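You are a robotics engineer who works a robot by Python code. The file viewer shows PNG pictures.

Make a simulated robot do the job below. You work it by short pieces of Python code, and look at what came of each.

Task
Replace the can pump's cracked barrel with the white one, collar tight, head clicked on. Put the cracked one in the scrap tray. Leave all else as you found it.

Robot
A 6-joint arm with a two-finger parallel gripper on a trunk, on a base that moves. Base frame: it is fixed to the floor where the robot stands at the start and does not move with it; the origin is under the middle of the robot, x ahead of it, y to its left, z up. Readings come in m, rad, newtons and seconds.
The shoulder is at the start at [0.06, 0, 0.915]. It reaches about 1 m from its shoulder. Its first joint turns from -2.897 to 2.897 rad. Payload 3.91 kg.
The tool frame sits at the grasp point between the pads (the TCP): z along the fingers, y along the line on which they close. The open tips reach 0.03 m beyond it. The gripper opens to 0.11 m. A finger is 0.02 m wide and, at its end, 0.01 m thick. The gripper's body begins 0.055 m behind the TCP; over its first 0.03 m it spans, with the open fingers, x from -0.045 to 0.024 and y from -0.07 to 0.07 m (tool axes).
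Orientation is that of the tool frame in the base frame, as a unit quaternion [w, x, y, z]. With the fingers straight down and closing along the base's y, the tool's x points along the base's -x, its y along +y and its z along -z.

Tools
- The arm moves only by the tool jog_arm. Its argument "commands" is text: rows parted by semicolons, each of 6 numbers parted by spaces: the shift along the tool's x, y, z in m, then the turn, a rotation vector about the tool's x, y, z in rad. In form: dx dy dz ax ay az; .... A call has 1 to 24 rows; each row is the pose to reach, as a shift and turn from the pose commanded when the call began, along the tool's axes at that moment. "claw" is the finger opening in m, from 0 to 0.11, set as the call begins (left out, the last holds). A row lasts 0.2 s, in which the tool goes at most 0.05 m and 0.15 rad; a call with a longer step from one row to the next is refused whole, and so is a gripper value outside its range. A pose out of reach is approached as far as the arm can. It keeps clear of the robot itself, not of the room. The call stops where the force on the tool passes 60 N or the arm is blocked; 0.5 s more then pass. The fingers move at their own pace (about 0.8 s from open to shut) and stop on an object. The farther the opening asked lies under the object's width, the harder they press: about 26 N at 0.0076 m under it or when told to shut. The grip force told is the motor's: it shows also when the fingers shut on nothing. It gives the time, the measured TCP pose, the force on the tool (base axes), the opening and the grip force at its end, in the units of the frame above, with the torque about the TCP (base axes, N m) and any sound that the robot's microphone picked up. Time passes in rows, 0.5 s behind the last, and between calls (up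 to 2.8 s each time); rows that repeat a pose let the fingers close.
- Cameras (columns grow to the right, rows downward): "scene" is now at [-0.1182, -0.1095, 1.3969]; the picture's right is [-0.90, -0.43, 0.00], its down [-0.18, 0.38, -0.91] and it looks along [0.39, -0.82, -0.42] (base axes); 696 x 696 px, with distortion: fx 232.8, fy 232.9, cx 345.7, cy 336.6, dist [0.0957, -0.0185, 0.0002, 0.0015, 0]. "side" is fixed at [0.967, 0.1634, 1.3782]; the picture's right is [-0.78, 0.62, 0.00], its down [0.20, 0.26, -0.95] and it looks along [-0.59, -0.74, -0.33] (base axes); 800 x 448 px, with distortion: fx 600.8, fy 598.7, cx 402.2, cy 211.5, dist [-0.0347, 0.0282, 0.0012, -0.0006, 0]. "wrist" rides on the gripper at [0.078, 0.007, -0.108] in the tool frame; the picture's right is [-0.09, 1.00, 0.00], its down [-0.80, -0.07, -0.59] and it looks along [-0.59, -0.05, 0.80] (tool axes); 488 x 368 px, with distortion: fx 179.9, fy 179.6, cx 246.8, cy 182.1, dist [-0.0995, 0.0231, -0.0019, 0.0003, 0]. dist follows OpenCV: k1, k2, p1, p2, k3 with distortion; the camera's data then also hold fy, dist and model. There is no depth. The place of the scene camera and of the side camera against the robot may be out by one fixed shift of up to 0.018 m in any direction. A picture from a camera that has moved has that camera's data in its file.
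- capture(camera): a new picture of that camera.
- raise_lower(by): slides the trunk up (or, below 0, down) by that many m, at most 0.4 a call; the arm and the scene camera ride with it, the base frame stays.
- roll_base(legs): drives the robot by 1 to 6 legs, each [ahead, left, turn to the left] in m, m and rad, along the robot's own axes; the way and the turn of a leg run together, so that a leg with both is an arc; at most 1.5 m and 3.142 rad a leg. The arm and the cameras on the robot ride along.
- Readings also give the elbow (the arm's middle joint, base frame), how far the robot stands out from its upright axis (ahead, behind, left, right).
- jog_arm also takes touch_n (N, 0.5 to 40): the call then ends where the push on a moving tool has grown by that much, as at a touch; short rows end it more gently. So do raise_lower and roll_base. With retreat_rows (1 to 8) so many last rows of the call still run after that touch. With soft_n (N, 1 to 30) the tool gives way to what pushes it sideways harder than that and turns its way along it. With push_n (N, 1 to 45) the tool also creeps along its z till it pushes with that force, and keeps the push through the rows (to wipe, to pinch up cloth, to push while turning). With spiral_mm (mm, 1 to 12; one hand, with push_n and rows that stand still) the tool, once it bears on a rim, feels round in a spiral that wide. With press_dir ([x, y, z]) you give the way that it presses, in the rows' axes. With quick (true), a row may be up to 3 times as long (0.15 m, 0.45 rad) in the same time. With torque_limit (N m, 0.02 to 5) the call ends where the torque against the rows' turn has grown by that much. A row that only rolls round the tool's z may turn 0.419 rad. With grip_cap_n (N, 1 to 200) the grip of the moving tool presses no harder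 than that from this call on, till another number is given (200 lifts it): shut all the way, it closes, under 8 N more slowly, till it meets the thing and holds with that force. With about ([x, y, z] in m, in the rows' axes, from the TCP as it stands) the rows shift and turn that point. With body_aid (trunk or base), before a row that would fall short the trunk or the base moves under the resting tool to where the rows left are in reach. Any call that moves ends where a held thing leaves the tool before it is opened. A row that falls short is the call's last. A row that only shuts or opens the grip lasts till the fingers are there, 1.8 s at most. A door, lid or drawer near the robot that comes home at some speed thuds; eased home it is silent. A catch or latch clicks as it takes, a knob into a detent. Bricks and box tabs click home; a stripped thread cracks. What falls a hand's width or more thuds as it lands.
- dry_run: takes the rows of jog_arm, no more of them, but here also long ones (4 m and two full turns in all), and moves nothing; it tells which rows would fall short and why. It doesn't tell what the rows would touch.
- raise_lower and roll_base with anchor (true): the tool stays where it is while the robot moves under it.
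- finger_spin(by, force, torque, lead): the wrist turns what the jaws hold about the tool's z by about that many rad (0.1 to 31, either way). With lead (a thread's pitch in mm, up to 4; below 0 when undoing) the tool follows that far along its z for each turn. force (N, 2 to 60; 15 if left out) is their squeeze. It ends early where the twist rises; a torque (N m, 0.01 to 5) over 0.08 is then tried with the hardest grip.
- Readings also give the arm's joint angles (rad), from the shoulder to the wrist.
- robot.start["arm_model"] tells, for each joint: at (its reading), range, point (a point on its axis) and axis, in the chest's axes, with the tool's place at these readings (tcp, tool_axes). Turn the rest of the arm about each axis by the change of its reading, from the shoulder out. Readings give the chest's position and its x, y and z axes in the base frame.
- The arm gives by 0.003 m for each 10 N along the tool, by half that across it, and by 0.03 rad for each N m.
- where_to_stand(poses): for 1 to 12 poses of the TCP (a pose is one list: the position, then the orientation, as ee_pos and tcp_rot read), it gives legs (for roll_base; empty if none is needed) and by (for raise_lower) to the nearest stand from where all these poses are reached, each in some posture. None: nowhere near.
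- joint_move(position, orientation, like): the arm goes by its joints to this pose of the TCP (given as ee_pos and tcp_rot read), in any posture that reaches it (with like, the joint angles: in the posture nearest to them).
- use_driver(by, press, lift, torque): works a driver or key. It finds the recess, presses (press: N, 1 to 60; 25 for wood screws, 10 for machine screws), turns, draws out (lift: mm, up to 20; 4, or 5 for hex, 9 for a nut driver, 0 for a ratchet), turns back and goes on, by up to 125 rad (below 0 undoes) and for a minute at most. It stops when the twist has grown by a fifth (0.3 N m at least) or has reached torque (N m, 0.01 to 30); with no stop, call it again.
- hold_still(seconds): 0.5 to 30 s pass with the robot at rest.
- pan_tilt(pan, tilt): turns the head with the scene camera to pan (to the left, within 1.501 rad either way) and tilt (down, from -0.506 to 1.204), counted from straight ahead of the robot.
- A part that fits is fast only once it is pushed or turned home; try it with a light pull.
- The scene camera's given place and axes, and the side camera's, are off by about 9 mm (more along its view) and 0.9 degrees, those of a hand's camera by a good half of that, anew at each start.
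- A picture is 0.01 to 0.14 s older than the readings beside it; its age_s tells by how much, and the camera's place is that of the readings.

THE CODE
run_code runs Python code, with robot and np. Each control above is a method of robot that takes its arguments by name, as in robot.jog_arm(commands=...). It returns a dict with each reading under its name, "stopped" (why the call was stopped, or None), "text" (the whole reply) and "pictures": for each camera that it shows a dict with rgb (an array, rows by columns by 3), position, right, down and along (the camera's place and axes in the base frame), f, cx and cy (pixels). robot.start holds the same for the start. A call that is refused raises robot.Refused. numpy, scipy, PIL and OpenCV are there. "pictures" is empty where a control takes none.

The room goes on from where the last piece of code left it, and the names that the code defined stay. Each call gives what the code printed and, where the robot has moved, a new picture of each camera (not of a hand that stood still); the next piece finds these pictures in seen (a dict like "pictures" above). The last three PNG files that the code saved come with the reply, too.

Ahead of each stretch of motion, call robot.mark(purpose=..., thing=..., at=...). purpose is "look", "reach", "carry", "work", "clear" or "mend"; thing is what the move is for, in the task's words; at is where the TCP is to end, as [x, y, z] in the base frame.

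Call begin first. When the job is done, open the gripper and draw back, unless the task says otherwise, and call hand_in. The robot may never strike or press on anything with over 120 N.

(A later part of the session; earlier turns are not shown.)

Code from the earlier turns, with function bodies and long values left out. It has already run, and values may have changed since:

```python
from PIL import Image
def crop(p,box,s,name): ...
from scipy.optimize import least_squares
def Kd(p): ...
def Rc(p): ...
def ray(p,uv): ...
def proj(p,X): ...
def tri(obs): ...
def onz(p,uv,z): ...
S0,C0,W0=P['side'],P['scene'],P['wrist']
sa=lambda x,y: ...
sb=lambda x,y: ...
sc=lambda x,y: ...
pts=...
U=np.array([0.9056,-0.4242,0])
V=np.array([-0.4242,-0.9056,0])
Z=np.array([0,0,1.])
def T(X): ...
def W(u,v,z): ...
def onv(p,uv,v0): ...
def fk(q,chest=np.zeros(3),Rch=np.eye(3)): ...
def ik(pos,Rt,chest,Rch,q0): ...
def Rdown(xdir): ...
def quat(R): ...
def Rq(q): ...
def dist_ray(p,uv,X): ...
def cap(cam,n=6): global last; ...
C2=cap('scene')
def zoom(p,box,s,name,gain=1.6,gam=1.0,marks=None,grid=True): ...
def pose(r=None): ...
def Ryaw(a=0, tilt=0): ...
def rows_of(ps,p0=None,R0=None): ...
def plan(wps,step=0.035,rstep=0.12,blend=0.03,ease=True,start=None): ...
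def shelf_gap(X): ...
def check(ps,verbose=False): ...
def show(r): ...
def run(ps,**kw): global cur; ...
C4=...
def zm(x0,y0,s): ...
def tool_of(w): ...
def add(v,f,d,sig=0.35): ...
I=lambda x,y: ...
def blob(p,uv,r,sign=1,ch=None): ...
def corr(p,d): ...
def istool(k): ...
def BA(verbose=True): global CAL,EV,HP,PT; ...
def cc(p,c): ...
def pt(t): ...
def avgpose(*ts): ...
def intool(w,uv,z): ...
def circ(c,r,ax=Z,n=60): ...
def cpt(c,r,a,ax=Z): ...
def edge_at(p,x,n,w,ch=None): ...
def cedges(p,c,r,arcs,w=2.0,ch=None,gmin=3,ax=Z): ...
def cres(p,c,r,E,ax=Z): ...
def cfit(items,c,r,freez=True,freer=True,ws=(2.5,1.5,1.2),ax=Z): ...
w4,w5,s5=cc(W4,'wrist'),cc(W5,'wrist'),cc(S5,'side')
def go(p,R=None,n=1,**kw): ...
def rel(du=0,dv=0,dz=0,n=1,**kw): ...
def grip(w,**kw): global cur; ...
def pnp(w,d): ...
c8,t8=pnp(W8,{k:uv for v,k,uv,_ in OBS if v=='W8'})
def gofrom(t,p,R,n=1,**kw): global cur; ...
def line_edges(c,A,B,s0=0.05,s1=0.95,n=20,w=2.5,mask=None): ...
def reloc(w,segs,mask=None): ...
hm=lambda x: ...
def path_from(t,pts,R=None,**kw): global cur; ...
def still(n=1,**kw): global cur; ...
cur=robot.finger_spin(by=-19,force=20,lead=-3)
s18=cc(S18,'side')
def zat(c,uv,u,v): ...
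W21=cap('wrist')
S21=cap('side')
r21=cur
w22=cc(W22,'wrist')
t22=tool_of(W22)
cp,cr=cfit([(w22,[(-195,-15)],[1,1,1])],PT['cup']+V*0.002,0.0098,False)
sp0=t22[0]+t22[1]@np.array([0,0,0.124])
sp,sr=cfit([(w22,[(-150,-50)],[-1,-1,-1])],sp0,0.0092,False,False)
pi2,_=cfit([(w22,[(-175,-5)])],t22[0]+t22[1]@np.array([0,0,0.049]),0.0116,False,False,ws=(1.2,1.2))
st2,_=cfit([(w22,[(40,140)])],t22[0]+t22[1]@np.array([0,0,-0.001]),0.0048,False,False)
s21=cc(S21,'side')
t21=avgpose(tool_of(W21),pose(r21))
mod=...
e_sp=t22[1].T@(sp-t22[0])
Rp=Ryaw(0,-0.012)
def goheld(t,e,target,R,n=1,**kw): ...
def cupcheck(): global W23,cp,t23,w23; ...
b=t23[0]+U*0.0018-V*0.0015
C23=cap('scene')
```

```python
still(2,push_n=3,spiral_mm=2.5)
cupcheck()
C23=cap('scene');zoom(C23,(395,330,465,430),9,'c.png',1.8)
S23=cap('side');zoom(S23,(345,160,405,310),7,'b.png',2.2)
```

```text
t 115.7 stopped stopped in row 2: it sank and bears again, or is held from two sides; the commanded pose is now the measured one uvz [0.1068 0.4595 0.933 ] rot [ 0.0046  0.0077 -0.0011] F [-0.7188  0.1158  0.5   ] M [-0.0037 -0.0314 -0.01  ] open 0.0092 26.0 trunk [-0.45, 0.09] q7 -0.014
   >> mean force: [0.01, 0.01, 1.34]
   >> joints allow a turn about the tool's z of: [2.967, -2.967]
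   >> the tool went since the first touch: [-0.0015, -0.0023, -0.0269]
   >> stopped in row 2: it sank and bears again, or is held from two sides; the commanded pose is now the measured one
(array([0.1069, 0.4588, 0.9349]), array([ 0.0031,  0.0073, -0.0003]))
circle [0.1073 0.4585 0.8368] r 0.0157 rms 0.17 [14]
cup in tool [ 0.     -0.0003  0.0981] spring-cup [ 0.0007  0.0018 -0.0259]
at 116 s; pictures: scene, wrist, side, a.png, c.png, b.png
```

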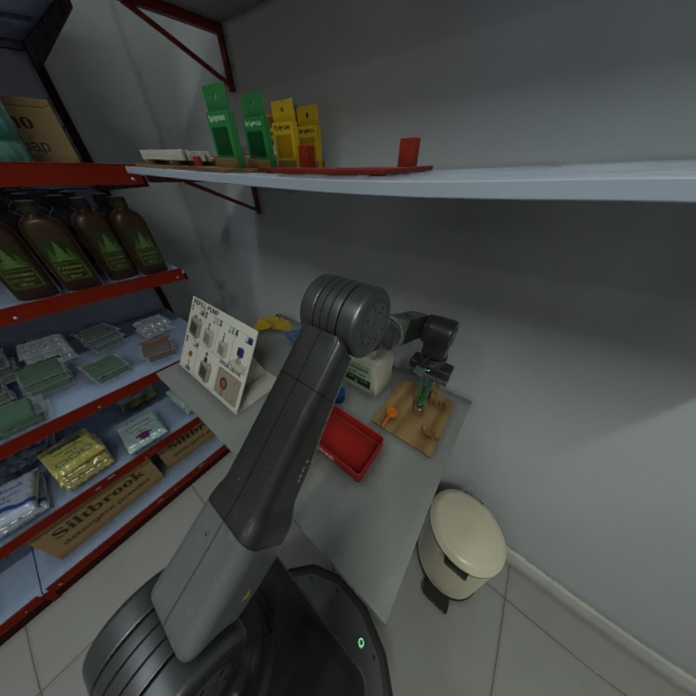

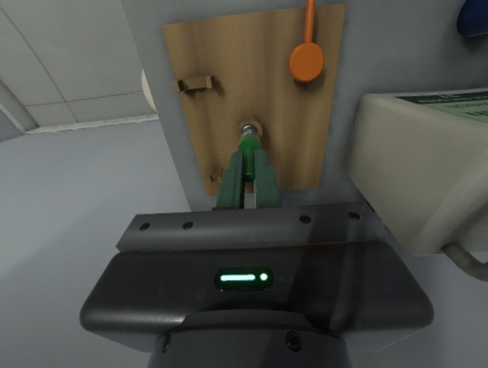

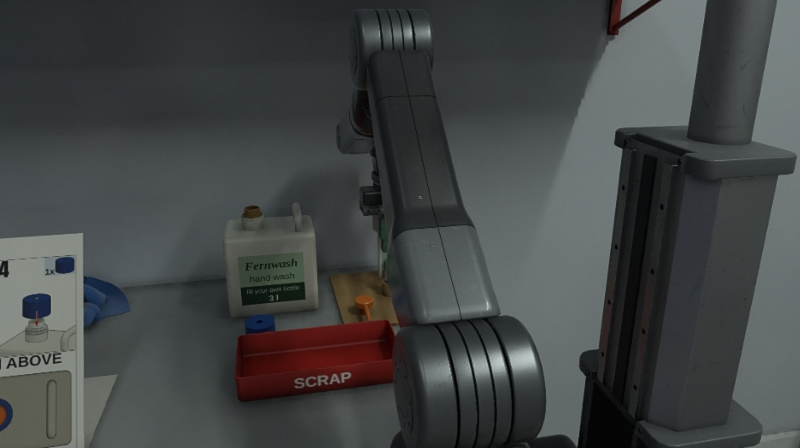

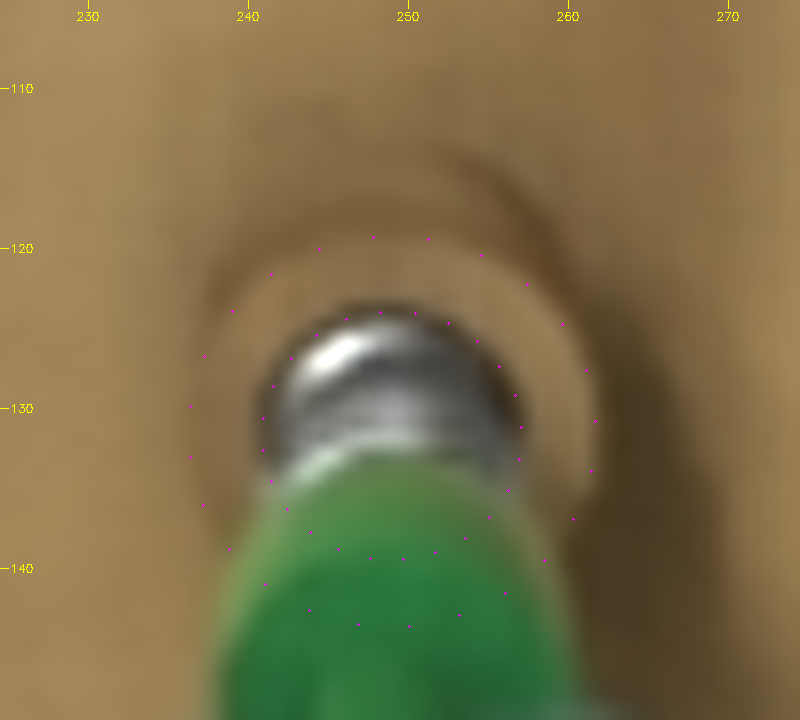

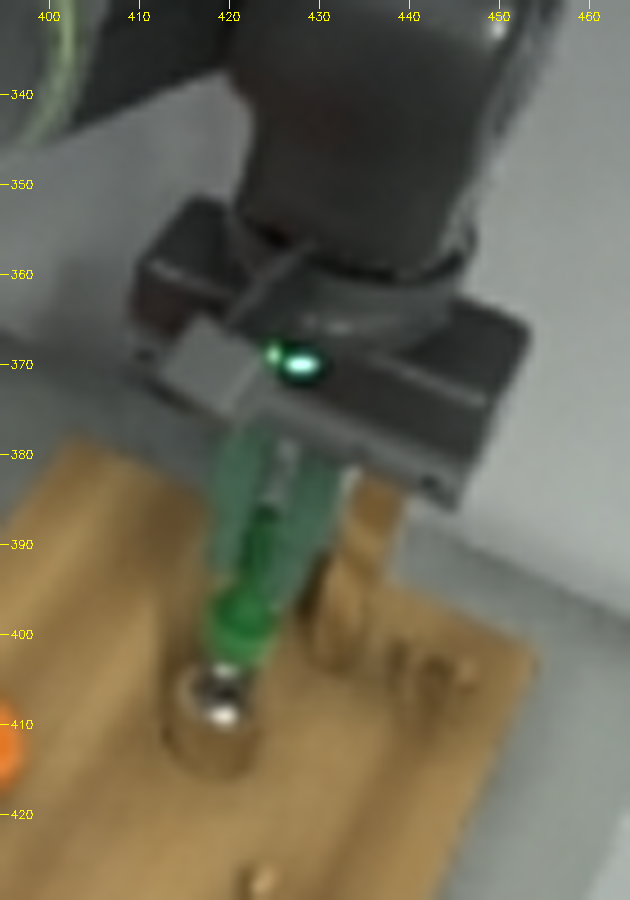

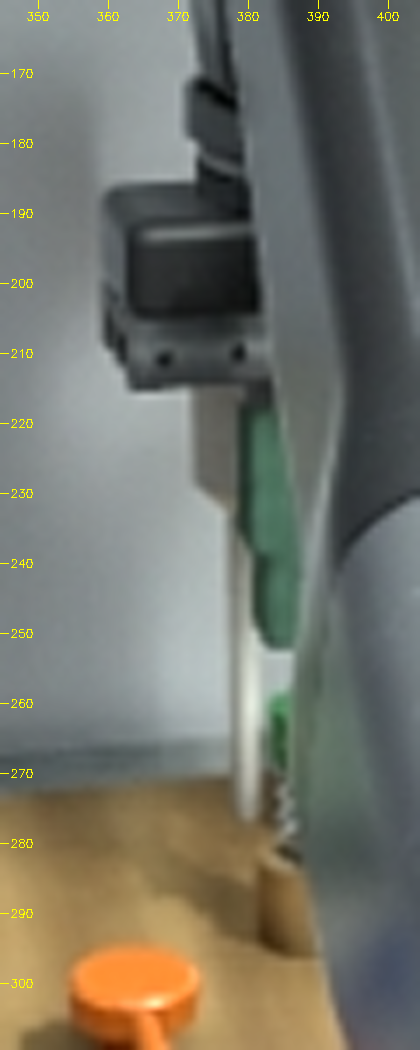

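```python
t_plunger=t23
s0c,c2c,w0c,c4c=cc(S0,'side'),cc(C2,'scene'),cc(W0,'wrist'),cc(C4,'scene')
for k in ['tray FR top','tray FL top','tray BL top','tray BR top']:
    X,e=tri([(cc(p,c),uv) for (p,uv),c in zip(pts[k],['side','scene','wrist'])]);print(k,T(X),e)
for n,uv in {'top':(379,192.5),'flange top':(379,198.5),'ring top':(379,200),'ring bot':(379,206),'body bot':(379.6,228.5),'cone bot':(379.7,232.5),'tip':(380,276.3)}.items(): print(n,zat(s0c,uv,0.1115,0.5274))
print('handle',zat(s18,(295.5,202),0.275,0.525))
AL=np.radians(45);Rb=Ryaw(0,AL)
gb=np.array([0,-0.0117,0.0165])
tb=W(*(np.array([0.3684,0.4905,1.006])+gb))
p,R=pose()
ps=plan([(p+Z*0.075-V*0.006,Ryaw()),(W(0.2,0.445,1.06),Ryaw(0,AL*0.35)),(W(0.3684,0.445,1.06),Rb),(tb-Rb[:,2]*0.018,Rb)],step=0.035,blend=0.035);check(ps)
ps_in=ps
Rt_=Ryaw(-np.pi/2,np.radians(-40))
ps2=plan([(tb+Z*0.18,Rb),(W(0.30,0.27,1.15),Ryaw(-0.5,0.45)),(W(0.19,0.22,1.0),Ryaw(-1.3,-0.4)),(W(0.175,0.22,0.87),Rt_)],step=0.04,blend=0.04,start=(tb,Rb));check(ps+ps2,True)
```

```text
tray FR top [0.1461 0.1592 0.8464] [0.0061 0.0044 0.01  ]
tray FL top [0.404  0.1672 0.8433] [0.0022 0.0011 0.0031]
tray BL top [0.4035 0.2937 0.844 ] [0.0005 0.0007 0.0005]
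tray BR top [0.1497 0.2868 0.8451] [0.0012 0.0016 0.0011]
top [0.1114 0.5274 1.0065]
flange top [0.1116 0.5274 0.9935]
ring top [0.1116 0.5274 0.9902]
ring bot [0.1117 0.5275 0.9771]
body bot [0.111  0.5273 0.9272]
cone bot [0.1109 0.5273 0.9182]
tip [0.1113 0.5274 0.8167]
handle [0.2822 0.5254 0.9993]
rows 12 shelf gap 0.07 ik err 0.0 q end [ 1.1195  0.721   0.      1.4854 -1.0059  0.3531  1.2845]
[0.1068 0.4581 0.9504] [ 1.5555  0.9532  0.      0.958   0.0052  1.2322 -0.0131] [0.075  0.1541 0.2286] 0.0
[0.1077 0.4553 0.9846] [ 1.553   0.9089  0.      0.9413  0.0014  1.2911 -0.0097] [0.0709 0.1343 0.1944] 0.0
[0.1205 0.4526 1.0118] [ 1.5321  0.8584  0.      0.9566 -0.0014  1.2943  0.0115] [0.0704 0.1158 0.1673] 0.0
[0.1475 0.4498 1.0307] [ 1.4873  0.7905  0.      1.0309 -0.0084  1.1988  0.0585] [0.0768 0.1    0.1498] 0.0
[0.1779 0.4471 1.0473] [ 1.4335  0.7306  0.      1.1003 -0.0268  1.101   0.1193] [0.089  0.092  0.1362] 0.0
[0.2099 0.4454 1.0577] [ 1.3736  0.684   0.      1.1708 -0.0619  0.987   0.1959] [0.1025 0.0881 0.1306] 0.0
[0.2442 0.445  1.06  ] [ 1.3066  0.653   0.      1.2516 -0.1271  0.841   0.3022] [0.1143 0.0934 0.1359] 0.0
[0.279 0.445 1.06 ] [ 1.2374  0.6366  0.      1.3295 -0.236   0.6937  0.4504] [0.1232 0.1016 0.1455] 0.0
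[0.3138 0.445  1.06  ] [ 1.1709  0.6324  0.      1.4056 -0.4159  0.5544  0.6661] [0.1291 0.1128 0.1572] 0.0
[0.3487 0.445  1.06  ] [ 1.1167  0.6407  0.      1.4821 -0.7133  0.4353  0.992 ] [0.1311 0.1265 0.1707] 0.0
[0.3684 0.4548 1.0485] [ 1.1075  0.6832  0.      1.5059 -0.9748  0.3707  1.2587] [0.1204 0.1394 0.1906] 0.0
[0.3684 0.4661 1.0352] [ 1.1195  0.721   0.      1.4854 -1.0059  0.3531  1.2845] [0.1102 0.1437 0.2038] 0.0
[0.3684 0.4788 1.0417] [ 1.12    0.7345  0.      1.4288 -0.9135  0.3774  1.1851] [0.1072 0.1396 0.1973] 0.0
[0.3684 0.4788 1.0802] [ 1.1052  0.6869  0.      1.3684 -0.7457  0.4599  1.01  ] [0.1197 0.1199 0.1589] 0.0
[0.3684 0.4788 1.1187] [ 1.0964  0.6463  0.      1.3021 -0.63    0.5478  0.8823] [0.1313 0.0981 0.1204] 0.0
[0.3684 0.4788 1.1572] [ 1.0908  0.6133  0.      1.2292 -0.5474  0.6389  0.7849] [0.1415 0.0725 0.0819] 0.0
[0.3663 0.4725 1.1872] [ 1.0865  0.5777  0.      1.1919 -0.5048  0.7041  0.7319] [0.1529 0.0522 0.0519] 0.0
[0.3587 0.4492 1.1946] [ 1.072   0.5352  0.      1.2166 -0.5029  0.7878  0.7924] [0.168  0.0405 0.0379] 0.0
[0.3472 0.4141 1.1862] [ 1.0544  0.4798  0.      1.3024 -0.5156  0.8438  0.8951] [0.1882 0.0409 0.0387] 0.0
[0.3356 0.3785 1.1773] [ 1.0367  0.4266  0.      1.3827 -0.5144  0.9017  0.9883] [0.2083 0.0433 0.0405] 0.0
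[0.3239 0.3429 1.1683] [ 1.0195  0.3754  0.      1.4567 -0.5012  0.9612  1.0733] [0.2277 0.0466 0.0428] 0.0
[0.3123 0.3074 1.1594] [ 1.0032  0.3258  0.      1.5258 -0.4782  1.0205  1.1522] [0.2466 0.0533 0.0457] 0.0
[0.3007 0.279  1.149 ] [ 0.9967  0.293   0.      1.5761 -0.4457  1.0745  1.2182] [0.2587 0.0596 0.0516] 0.0
[0.2895 0.2653 1.1357] [ 1.0288  0.2812  0.      1.5959 -0.359   1.0861  1.2328] [0.2619 0.0664 0.0584] 0.0
[0.2785 0.2602 1.1207] [ 1.0765  0.29    0.      1.5979 -0.2678  1.0906  1.231 ] [0.257  0.0733 0.0673] 0.0
[0.2675 0.2552 1.1056] [ 1.128   0.3014  0.      1.6004 -0.1764  1.0953  1.2245] [0.2508 0.0806 0.0781] 0.0
[0.2564 0.2502 1.0906] [ 1.1829  0.3159  0.      1.6032 -0.0854  1.1011  1.2136] [0.2434 0.0895 0.0905] 0.0
[0.2454 0.2452 1.0755] [1.2408 0.3337 0.     1.6064 0.0046 1.1086 1.199 ] [0.2346 0.0969 0.1044] 0.0
[0.2343 0.2402 1.0605] [1.3012 0.3552 0.     1.6098 0.0929 1.1183 1.1814] [0.2243 0.1064 0.1196] 0.0
[0.2233 0.2351 1.0454] [1.3634 0.3806 0.     1.6132 0.1786 1.1307 1.1617] [0.2125 0.1137 0.1363] 0.0
[0.2123 0.2301 1.0303] [1.427  0.4103 0.     1.6164 0.2609 1.1458 1.1409] [0.1992 0.122  0.1545] 0.0
[0.2012 0.2251 1.0153] [1.4913 0.4443 0.     1.6193 0.3393 1.1637 1.12  ] [0.1846 0.129  0.174 ] 0.0
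[0.1919 0.2214 0.9946] [1.552  0.4939 0.     1.6239 0.4161 1.1706 1.0972] [0.1647 0.1359 0.2004] 0.0
[0.1858 0.22   0.9633] [1.6146 0.5591 0.     1.6467 0.5232 1.1219 1.027 ] [0.1404 0.1429 0.2393] 0.0
[0.1815 0.22   0.926 ] [1.6736 0.6481 0.     1.6612 0.6396 1.0735 0.9389] [0.1116 0.146  0.2854] 0.0
[0.1772 0.22   0.8887] [1.7325 0.7483 0.     1.664  0.7584 1.0431 0.8411] [0.0879 0.1575 0.3328] 0.0
[0.175 0.22  0.87 ] [1.7617 0.8021 0.     1.6609 0.8173 1.0349 0.7907] [0.0804 0.167  0.3569] 0.0
rows 37 shelf gap 0.038 ik err 0.0 q end [1.7617 0.8021 0.     1.6609 0.8173 1.0349 0.7907]
at 116 s; pictures: none, as the robot has not moved
```

```python
robot.mark(purpose="clear",thing="the pump's plunger",at=list(W(0.107,0.453,1.0)))
grip(0.052)
W24=cap('wrist',3)
p,R=pose()
ps=plan([(p+Z*0.075-V*0.008,Ryaw()),(W(0.2,0.445,1.06),Ryaw(0,AL*0.35)),(W(0.3684,0.445,1.06),Rb),(tb-Rb[:,2]*0.018,Rb)],step=0.03,rstep=0.08,blend=0.035);check(ps)
print(robot.dry_run(commands=rows_of(ps))['text'])
robot.mark(purpose="reach",thing="the cracked barrel",at=list(tb))
run(ps)
W25=cap('wrist');S25=cap('side');C25=cap('scene');r25=cur;w25=cc(W25,'wrist');t25=tool_of(W25);print(pt(t25))
B0=W(0.3684,0.4905,1.006)
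bm=lambda B:np.vstack([circ(B,0.0145,n=30),circ(B,0.012,n=20),circ(B-Z*0.0125,0.0188,n=30),circ(B-Z*0.0155,0.0188,n=30)])
zoom(W25,(195,105,305,195),10,'a.png',1.6,marks=proj(w25,bm(B0)))
zoom(S25,(215,150,290,240),9,'b.png',2.0)
zoom(C25,(320,295,385,355),12,'c.png',1.8)
```

```text
t 116.7 stopped None uvz [0.1072 0.4599 0.9332] rot [ 0.0063  0.0087 -0.0011] F [-0.611  -0.5972 -0.4   ] M [0.0218 0.0229 0.01  ] open 0.052 0.1 trunk [-0.45, 0.09] q7 -0.016
   >> mean force: [0.16, 0.22, -0.15]
   >> joints allow a turn about the tool's z of: [2.967, -2.967]
rows 15 shelf gap 0.07 ik err 0.0 q end [ 1.1196  0.721   0.      1.4857 -1.0068  0.3528  1.2853]
every row is in reach
t 120.1 stopped None uvz [0.3688 0.4641 1.0349] rot [-0.7874 -0.0046 -0.0017] F [-0.3141  0.0367 -0.1   ] M [ 0.0011 -0.0447  0.02  ] open 0.052 0.1 trunk [-0.45, 0.09] q7 1.3
   >> joints allow a turn about the tool's z of: [1.745, -4.363]
(array([0.3692, 0.463 , 1.034 ]), array([-0.7868, -0.0043, -0.0026]))
at 120 s; pictures: scene, wrist, side, a.png, b.png, c.png
```

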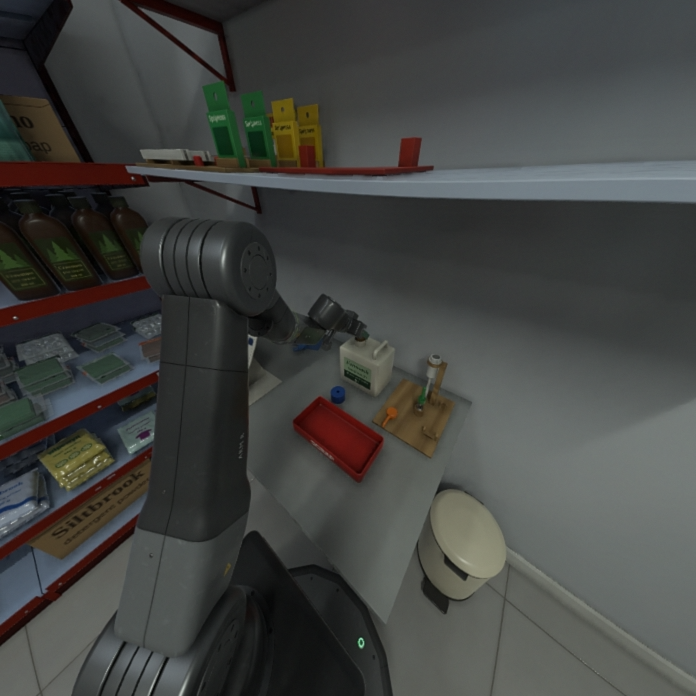

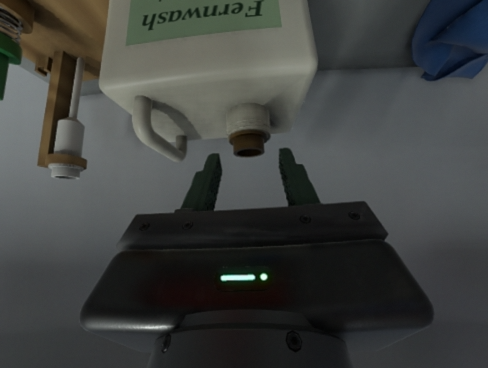

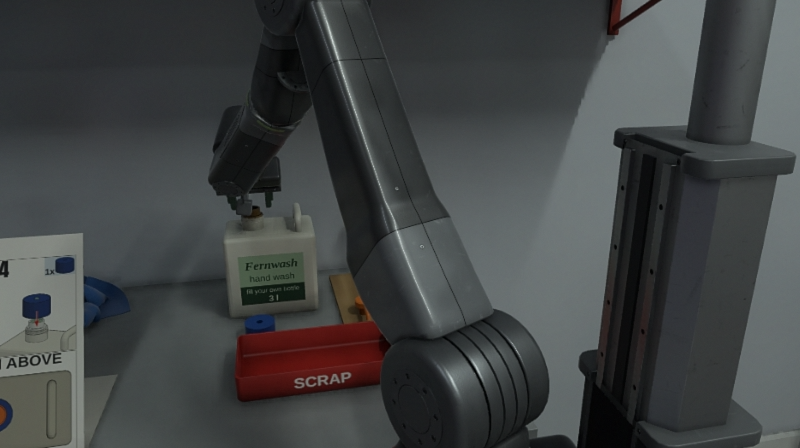

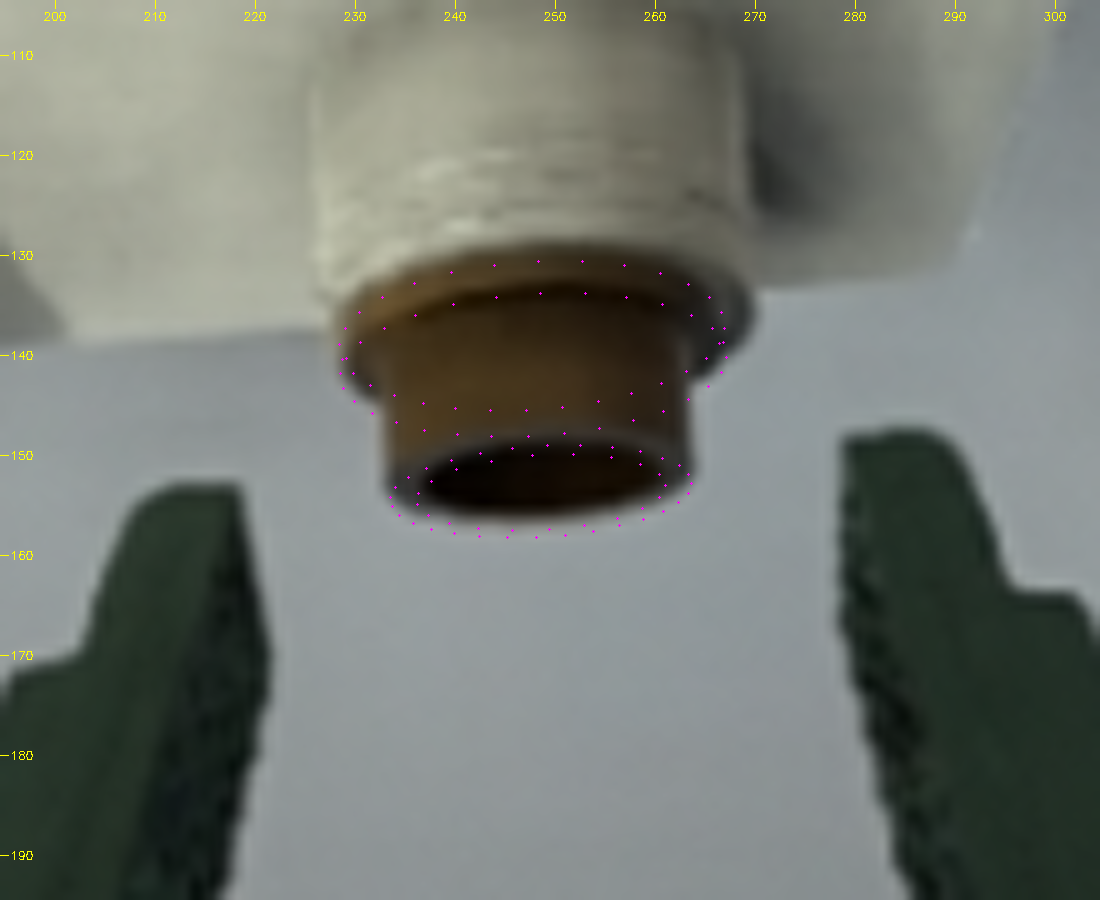

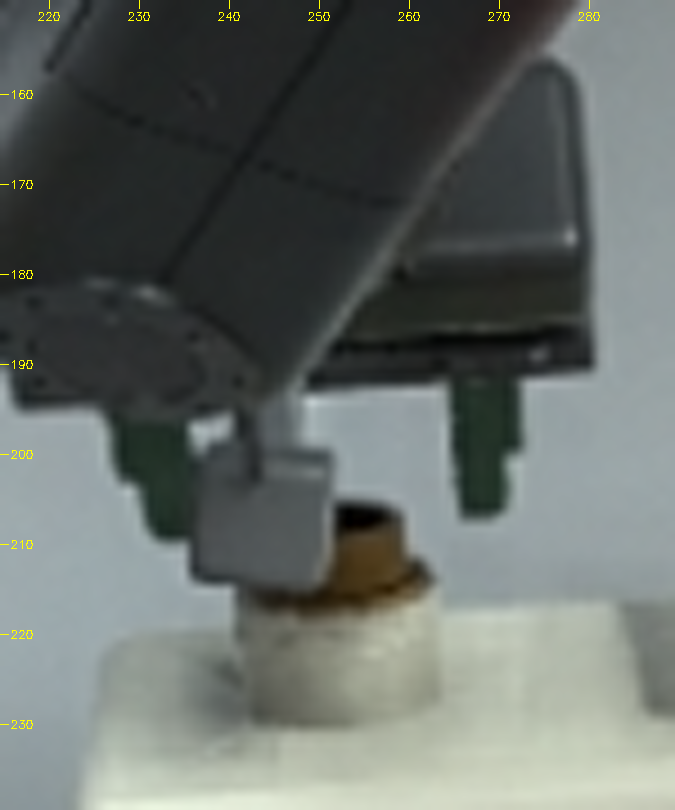

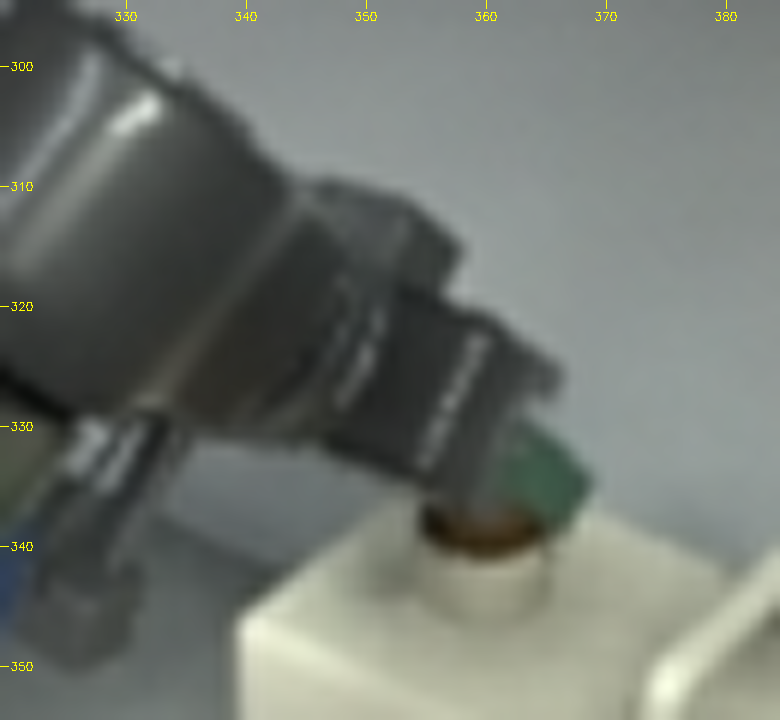

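```python
B0=W(0.3684,0.4905,1.0049);G=gb[1]*V+gb[2]*Z
gofrom(t25,B0+G,Rb,2,claw=0.046)
def bcheck(B):
    global W26,w26,t26
    W26=cap('wrist');w26=cc(W26,'wrist');t26=tool_of(W26);print(pt(t26))
    E1=cedges(w26,B,0.0145,[(30,150)],3.5,[1,1,1]);E2=cedges(w26,B-Z*0.0155,0.0188,[(-160,-20)],3.5,[1,1,1])
    s=least_squares(lambda x:np.r_[cres(w26,B+(x[0]*U+x[1]*Z)*1e-3,0.0145,E1),cres(w26,B-Z*0.0155+(x[0]*U+x[1]*Z)*1e-3,0.0188,E2)],np.zeros(2),method='lm');B=B+(s.x[0]*U+s.x[1]*Z)*1e-3
    cn=t26[0]+t26[1]@np.array([0.0096,0,0.029]);print('B',T(B),'corner-B',T(cn)-T(B))
    zoom(W26,(195,115,305,195),10,'a.png',1.8,marks=proj(w26,bm(B)));return B
B1=bcheck(B0)
S26=cap('side');zoom(S26,(215,170,290,240),9,'b.png',2.0)
```

```text
t 121.7 stopped None uvz [0.367  0.4816 1.0211] rot [-0.7853 -0.0007  0.0057] F [-0.5548  0.7016 -0.7   ] M [ 0.0011 -0.0447 -0.02  ] open 0.0463 0.0 trunk [-0.45, 0.09] q7 1.278
   >> joints allow a turn about the tool's z of: [1.745, -4.189]
(array([0.3657, 0.4798, 1.0228]), array([-0.7867, -0.0023,  0.0061]))
B [0.3682 0.4905 1.006 ] corner-B [-0.0026  0.0031 -0.0105]
at 122 s; pictures: scene, wrist, side, a.png, b.png
```

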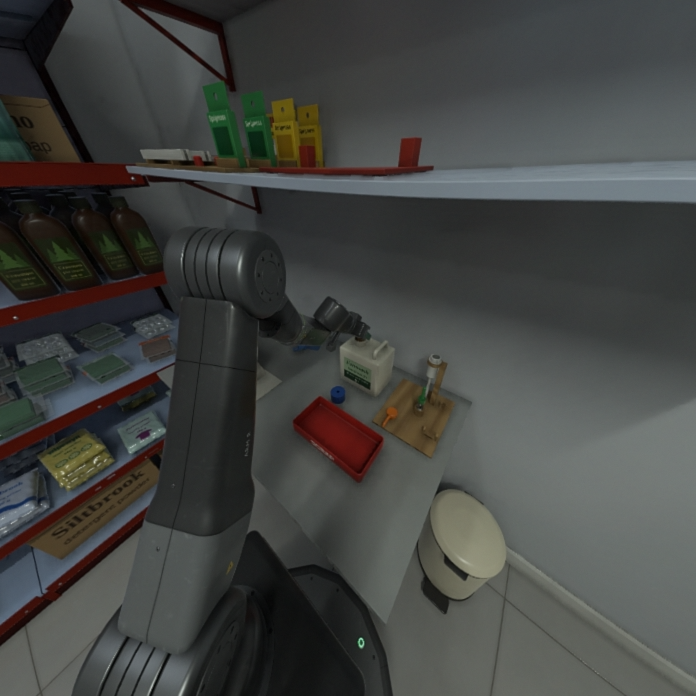

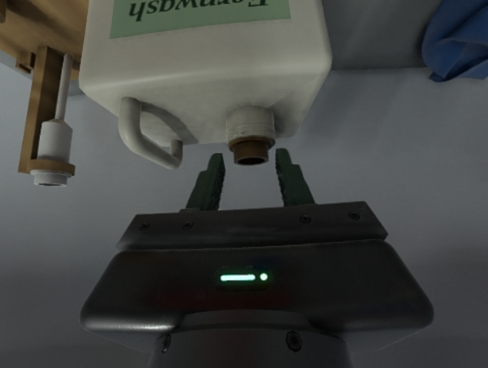

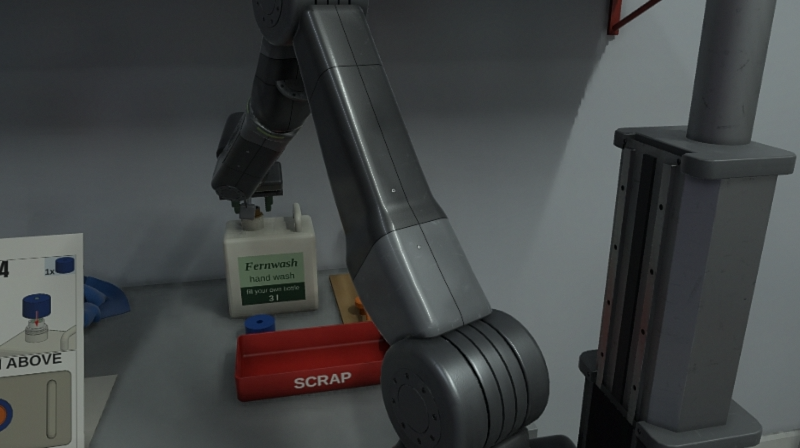

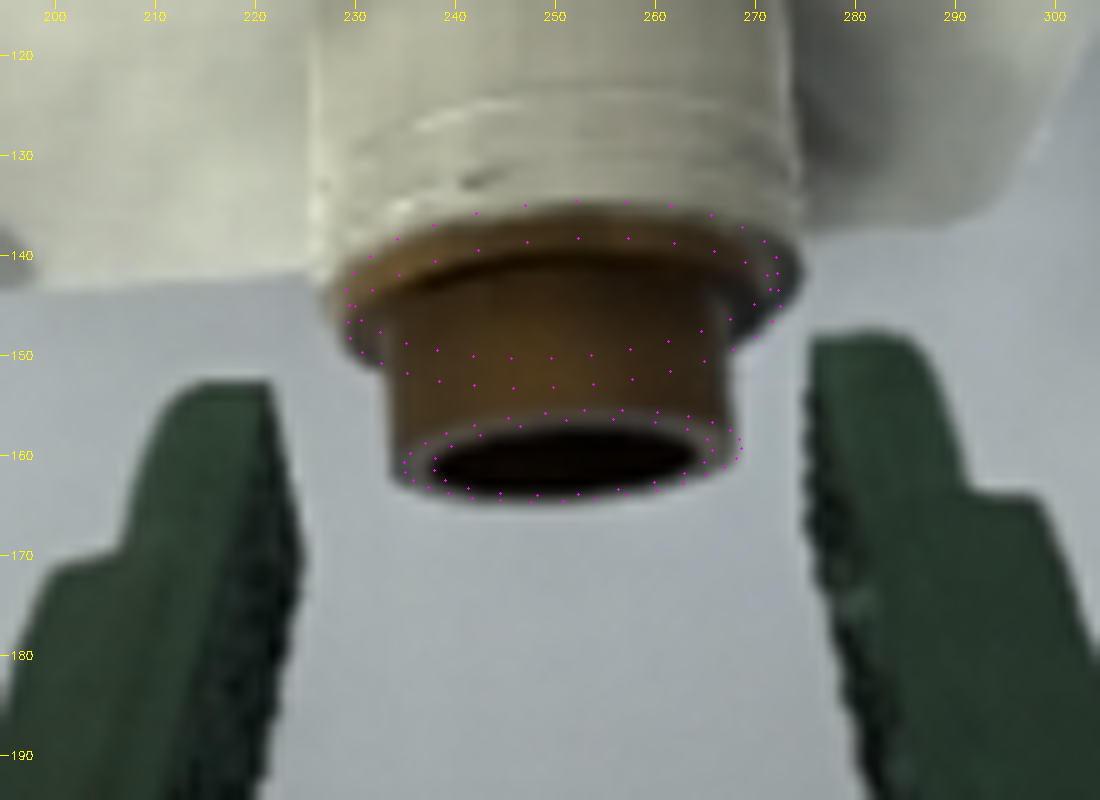

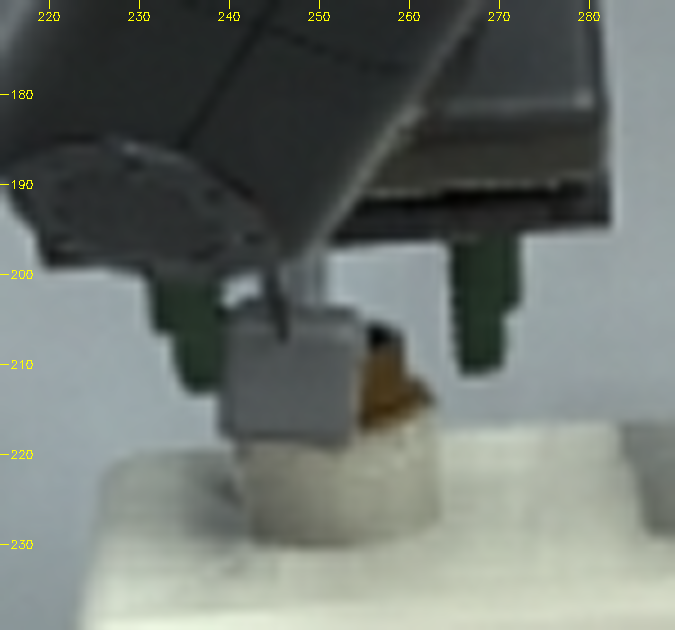

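```python
path_from(t26,[t26[0]+U*0.0017-V*0.0012-Z*0.0012]*3,claw=0.0)
B1=bcheck(B0);W27=W26;t27=t26
if 0.025<cur['opening']<0.032:
    robot.mark(purpose="carry",thing="the cracked barrel",at=list(W(0.175,0.225,0.84)))
    rel(dz=0.09,n=9,touch_n=6)
W28=cap('wrist');S28=cap('side');print(pt(tool_of(W28)))
Image.fromarray(np.hstack([zoom(w,(205,20,295,190),6,None,1.8) for w in (W27,W28)])).save('a.png')
zoom(S28,(215,130,290,240),9,'b.png',2.0)
```

```text
t 122.7 stopped None uvz [0.3686 0.481  1.0214] rot [-0.7905  0.0034  0.0068] F [ 0.7783 -0.6959  3.8   ] M [ 0.0187 -0.0308 -0.04  ] open 0.0289 25.6 trunk [-0.45, 0.09] q7 1.311
   >> mean force: [0.44, -0.38, 2.2]
   >> joints allow a turn about the tool's z of: [1.745, -4.189]
(array([0.3672, 0.4781, 1.0214]), array([-0.7907,  0.0023,  0.0044]))
B [0.3679 0.4905 1.0044] corner-B [-0.0006  0.0014 -0.0103]
t 125.0 stopped stopped in row 5: the force on the tool changed by as much as was asked; the commanded pose now lies on the row's line, as far along as the tool got uvz [0.3669 0.4781 1.0559] rot [-0.7849  0.0067  0.0029] F [ 0.6225  0.1501 -0.9   ] M [-0.0331  0.0707  0.02  ] open 0.0289 26.5 trunk [-0.45, 0.09] q7 1.096
   >> joints allow a turn about the tool's z of: [1.92, -4.014]
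   >> stopped in row 5: the force on the tool changed by as much as was asked; the commanded pose now lies on the row's line, as far along as the tool got
(array([0.3668, 0.4778, 1.0541]), array([-0.7846,  0.0074,  0.0025]))
at 125 s; pictures: scene, wrist, side, a.png, b.png
```

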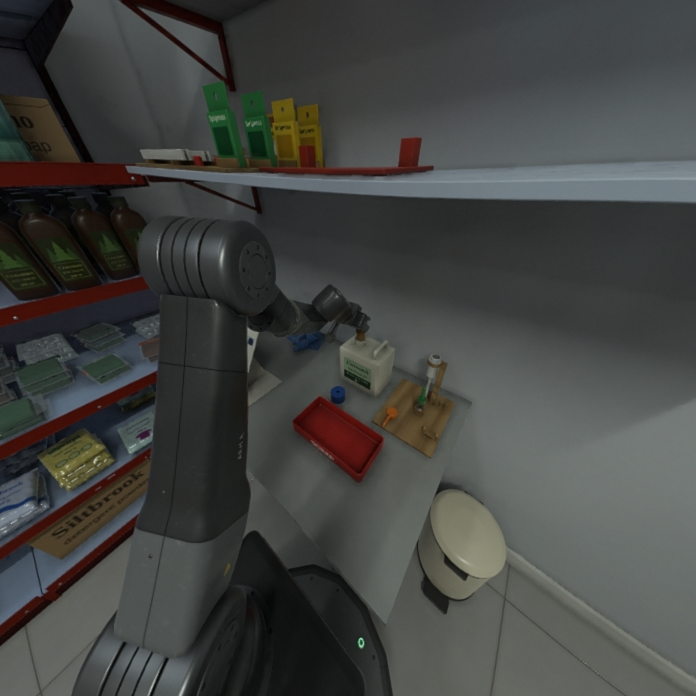

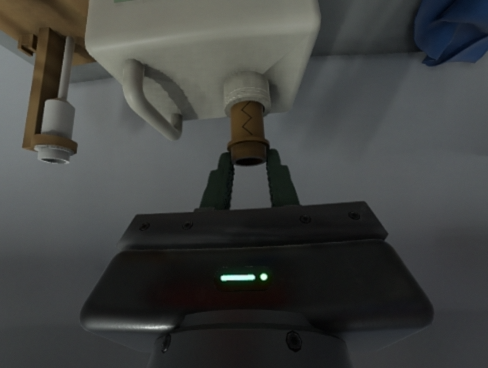

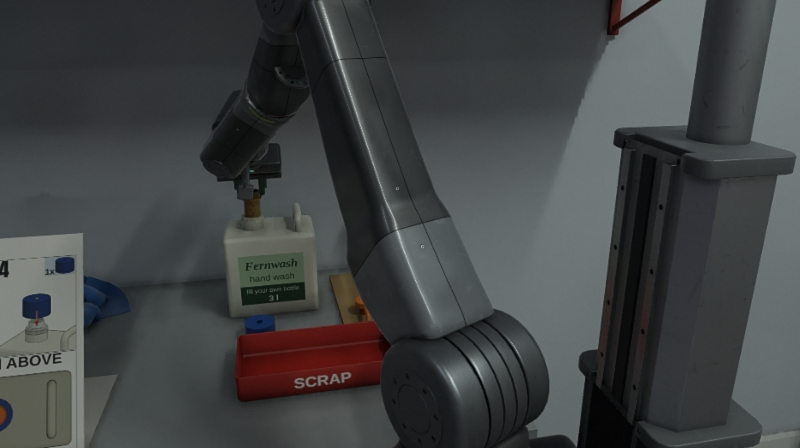

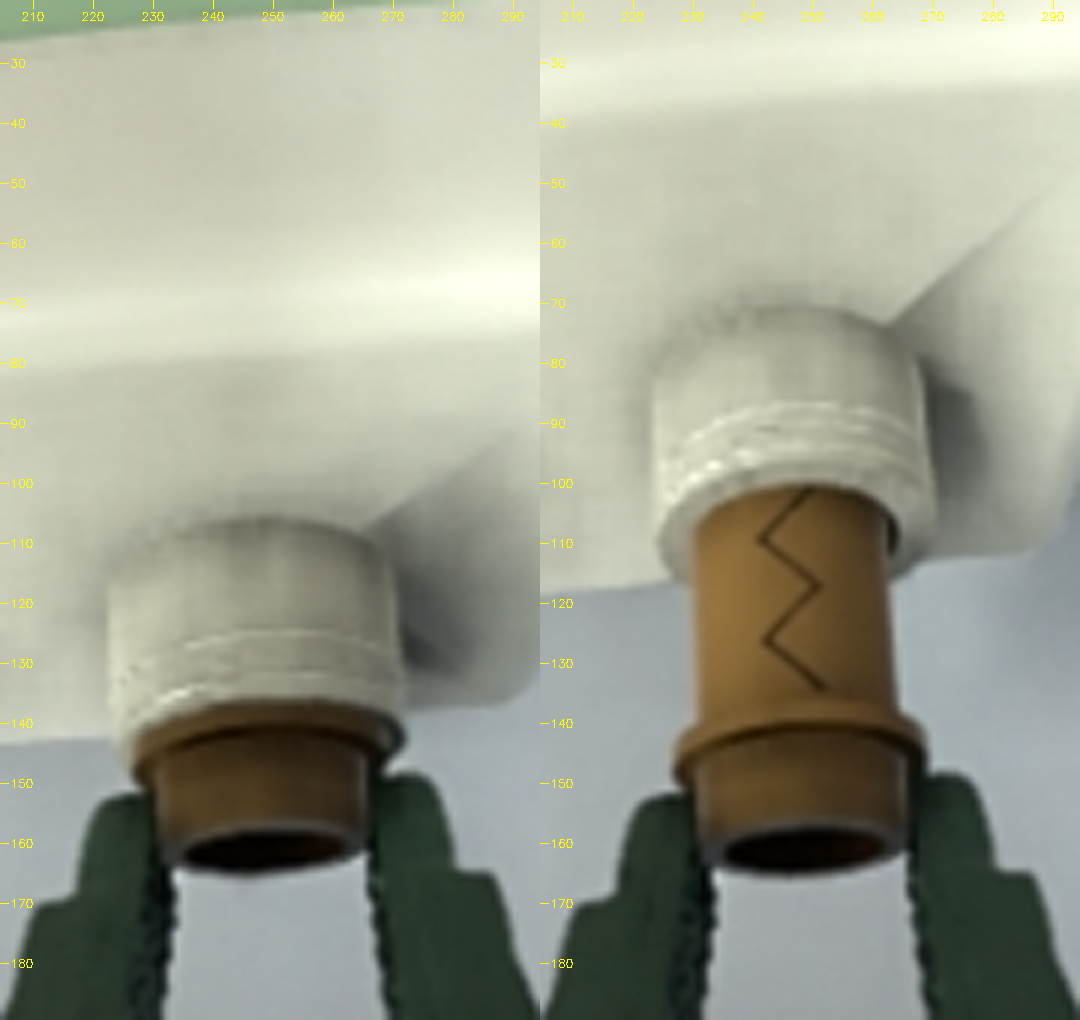

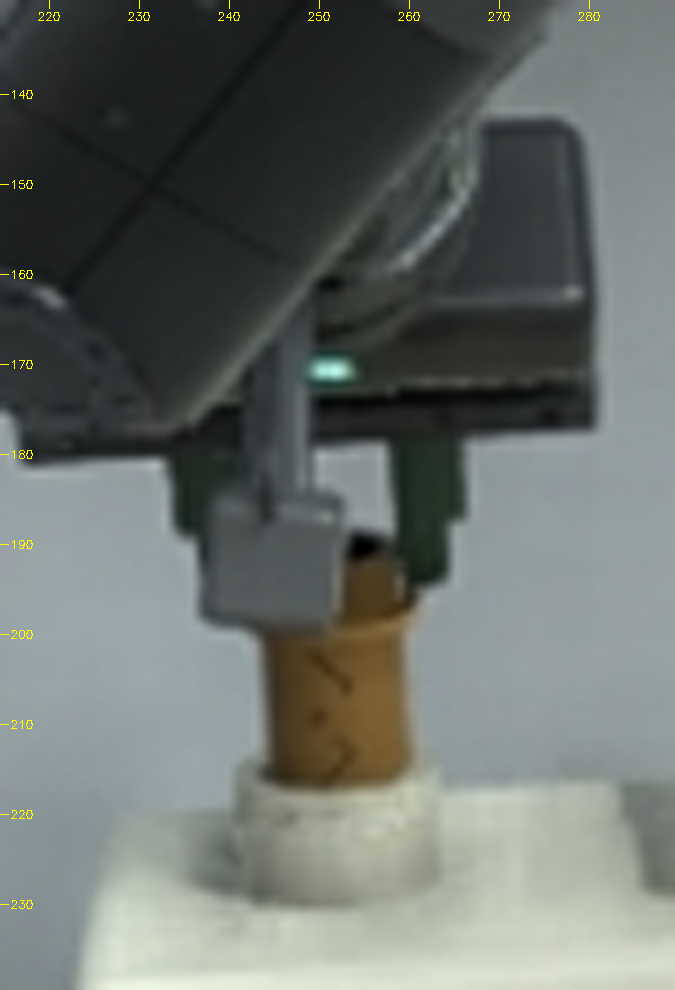

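```python
t=pose();b=t[0]+U*0.0018+V*0.0005
path_from(t,[b+Z*d for d in [0.003,0.012,0.022,0.032,0.044]],touch_n=8)
if cur['stopped'] is None:
    ps=plan([(W(0.3684,0.479,1.207),Rb)],step=0.025);check(ps);run(ps)
W29=cap('wrist');S29=cap('side');C29=cap('scene');r29=cur;t29=tool_of(W29);print(pt(t29))
zoom(W29,(195,0,305,190),6,'a.png',1.8)
zoom(S29,(205,70,290,240),7,'b.png',2.0)
zoom(C29,(290,180,400,355),7,'c.png',1.8)
```

```text
t 127.2 stopped None uvz [0.3718 0.4794 1.0975] rot [-0.7857  0.0039  0.0057] F [-0.3141  0.0367  0.4   ] M [ 0.0048 -0.0133  0.01  ] open 0.0289 25.5 trunk [-0.45, 0.09] q7 0.927
   >> joints allow a turn about the tool's z of: [2.094, -3.84]
rows 6 shelf gap 0.032 ik err 0.0 q end [ 1.0869  0.5845  0.      1.1201 -0.4694  0.7614  0.6856]
t 128.8 stopped None uvz [0.3677 0.4816 1.2117] rot [-0.7847  0.0022 -0.0017] F [ 0.102  -0.4895 -1.5   ] M [ 0.0139 -0.0175 -0.02  ] open 0.0289 25.7 trunk [-0.45, 0.09] q7 0.675
   >> joints allow a turn about the tool's z of: [2.269, -3.665]
(array([0.3679, 0.4808, 1.2114]), array([-0.7855,  0.0019, -0.0019]))
at 129 s; pictures: scene, wrist, side, a.png, b.png, c.png
```

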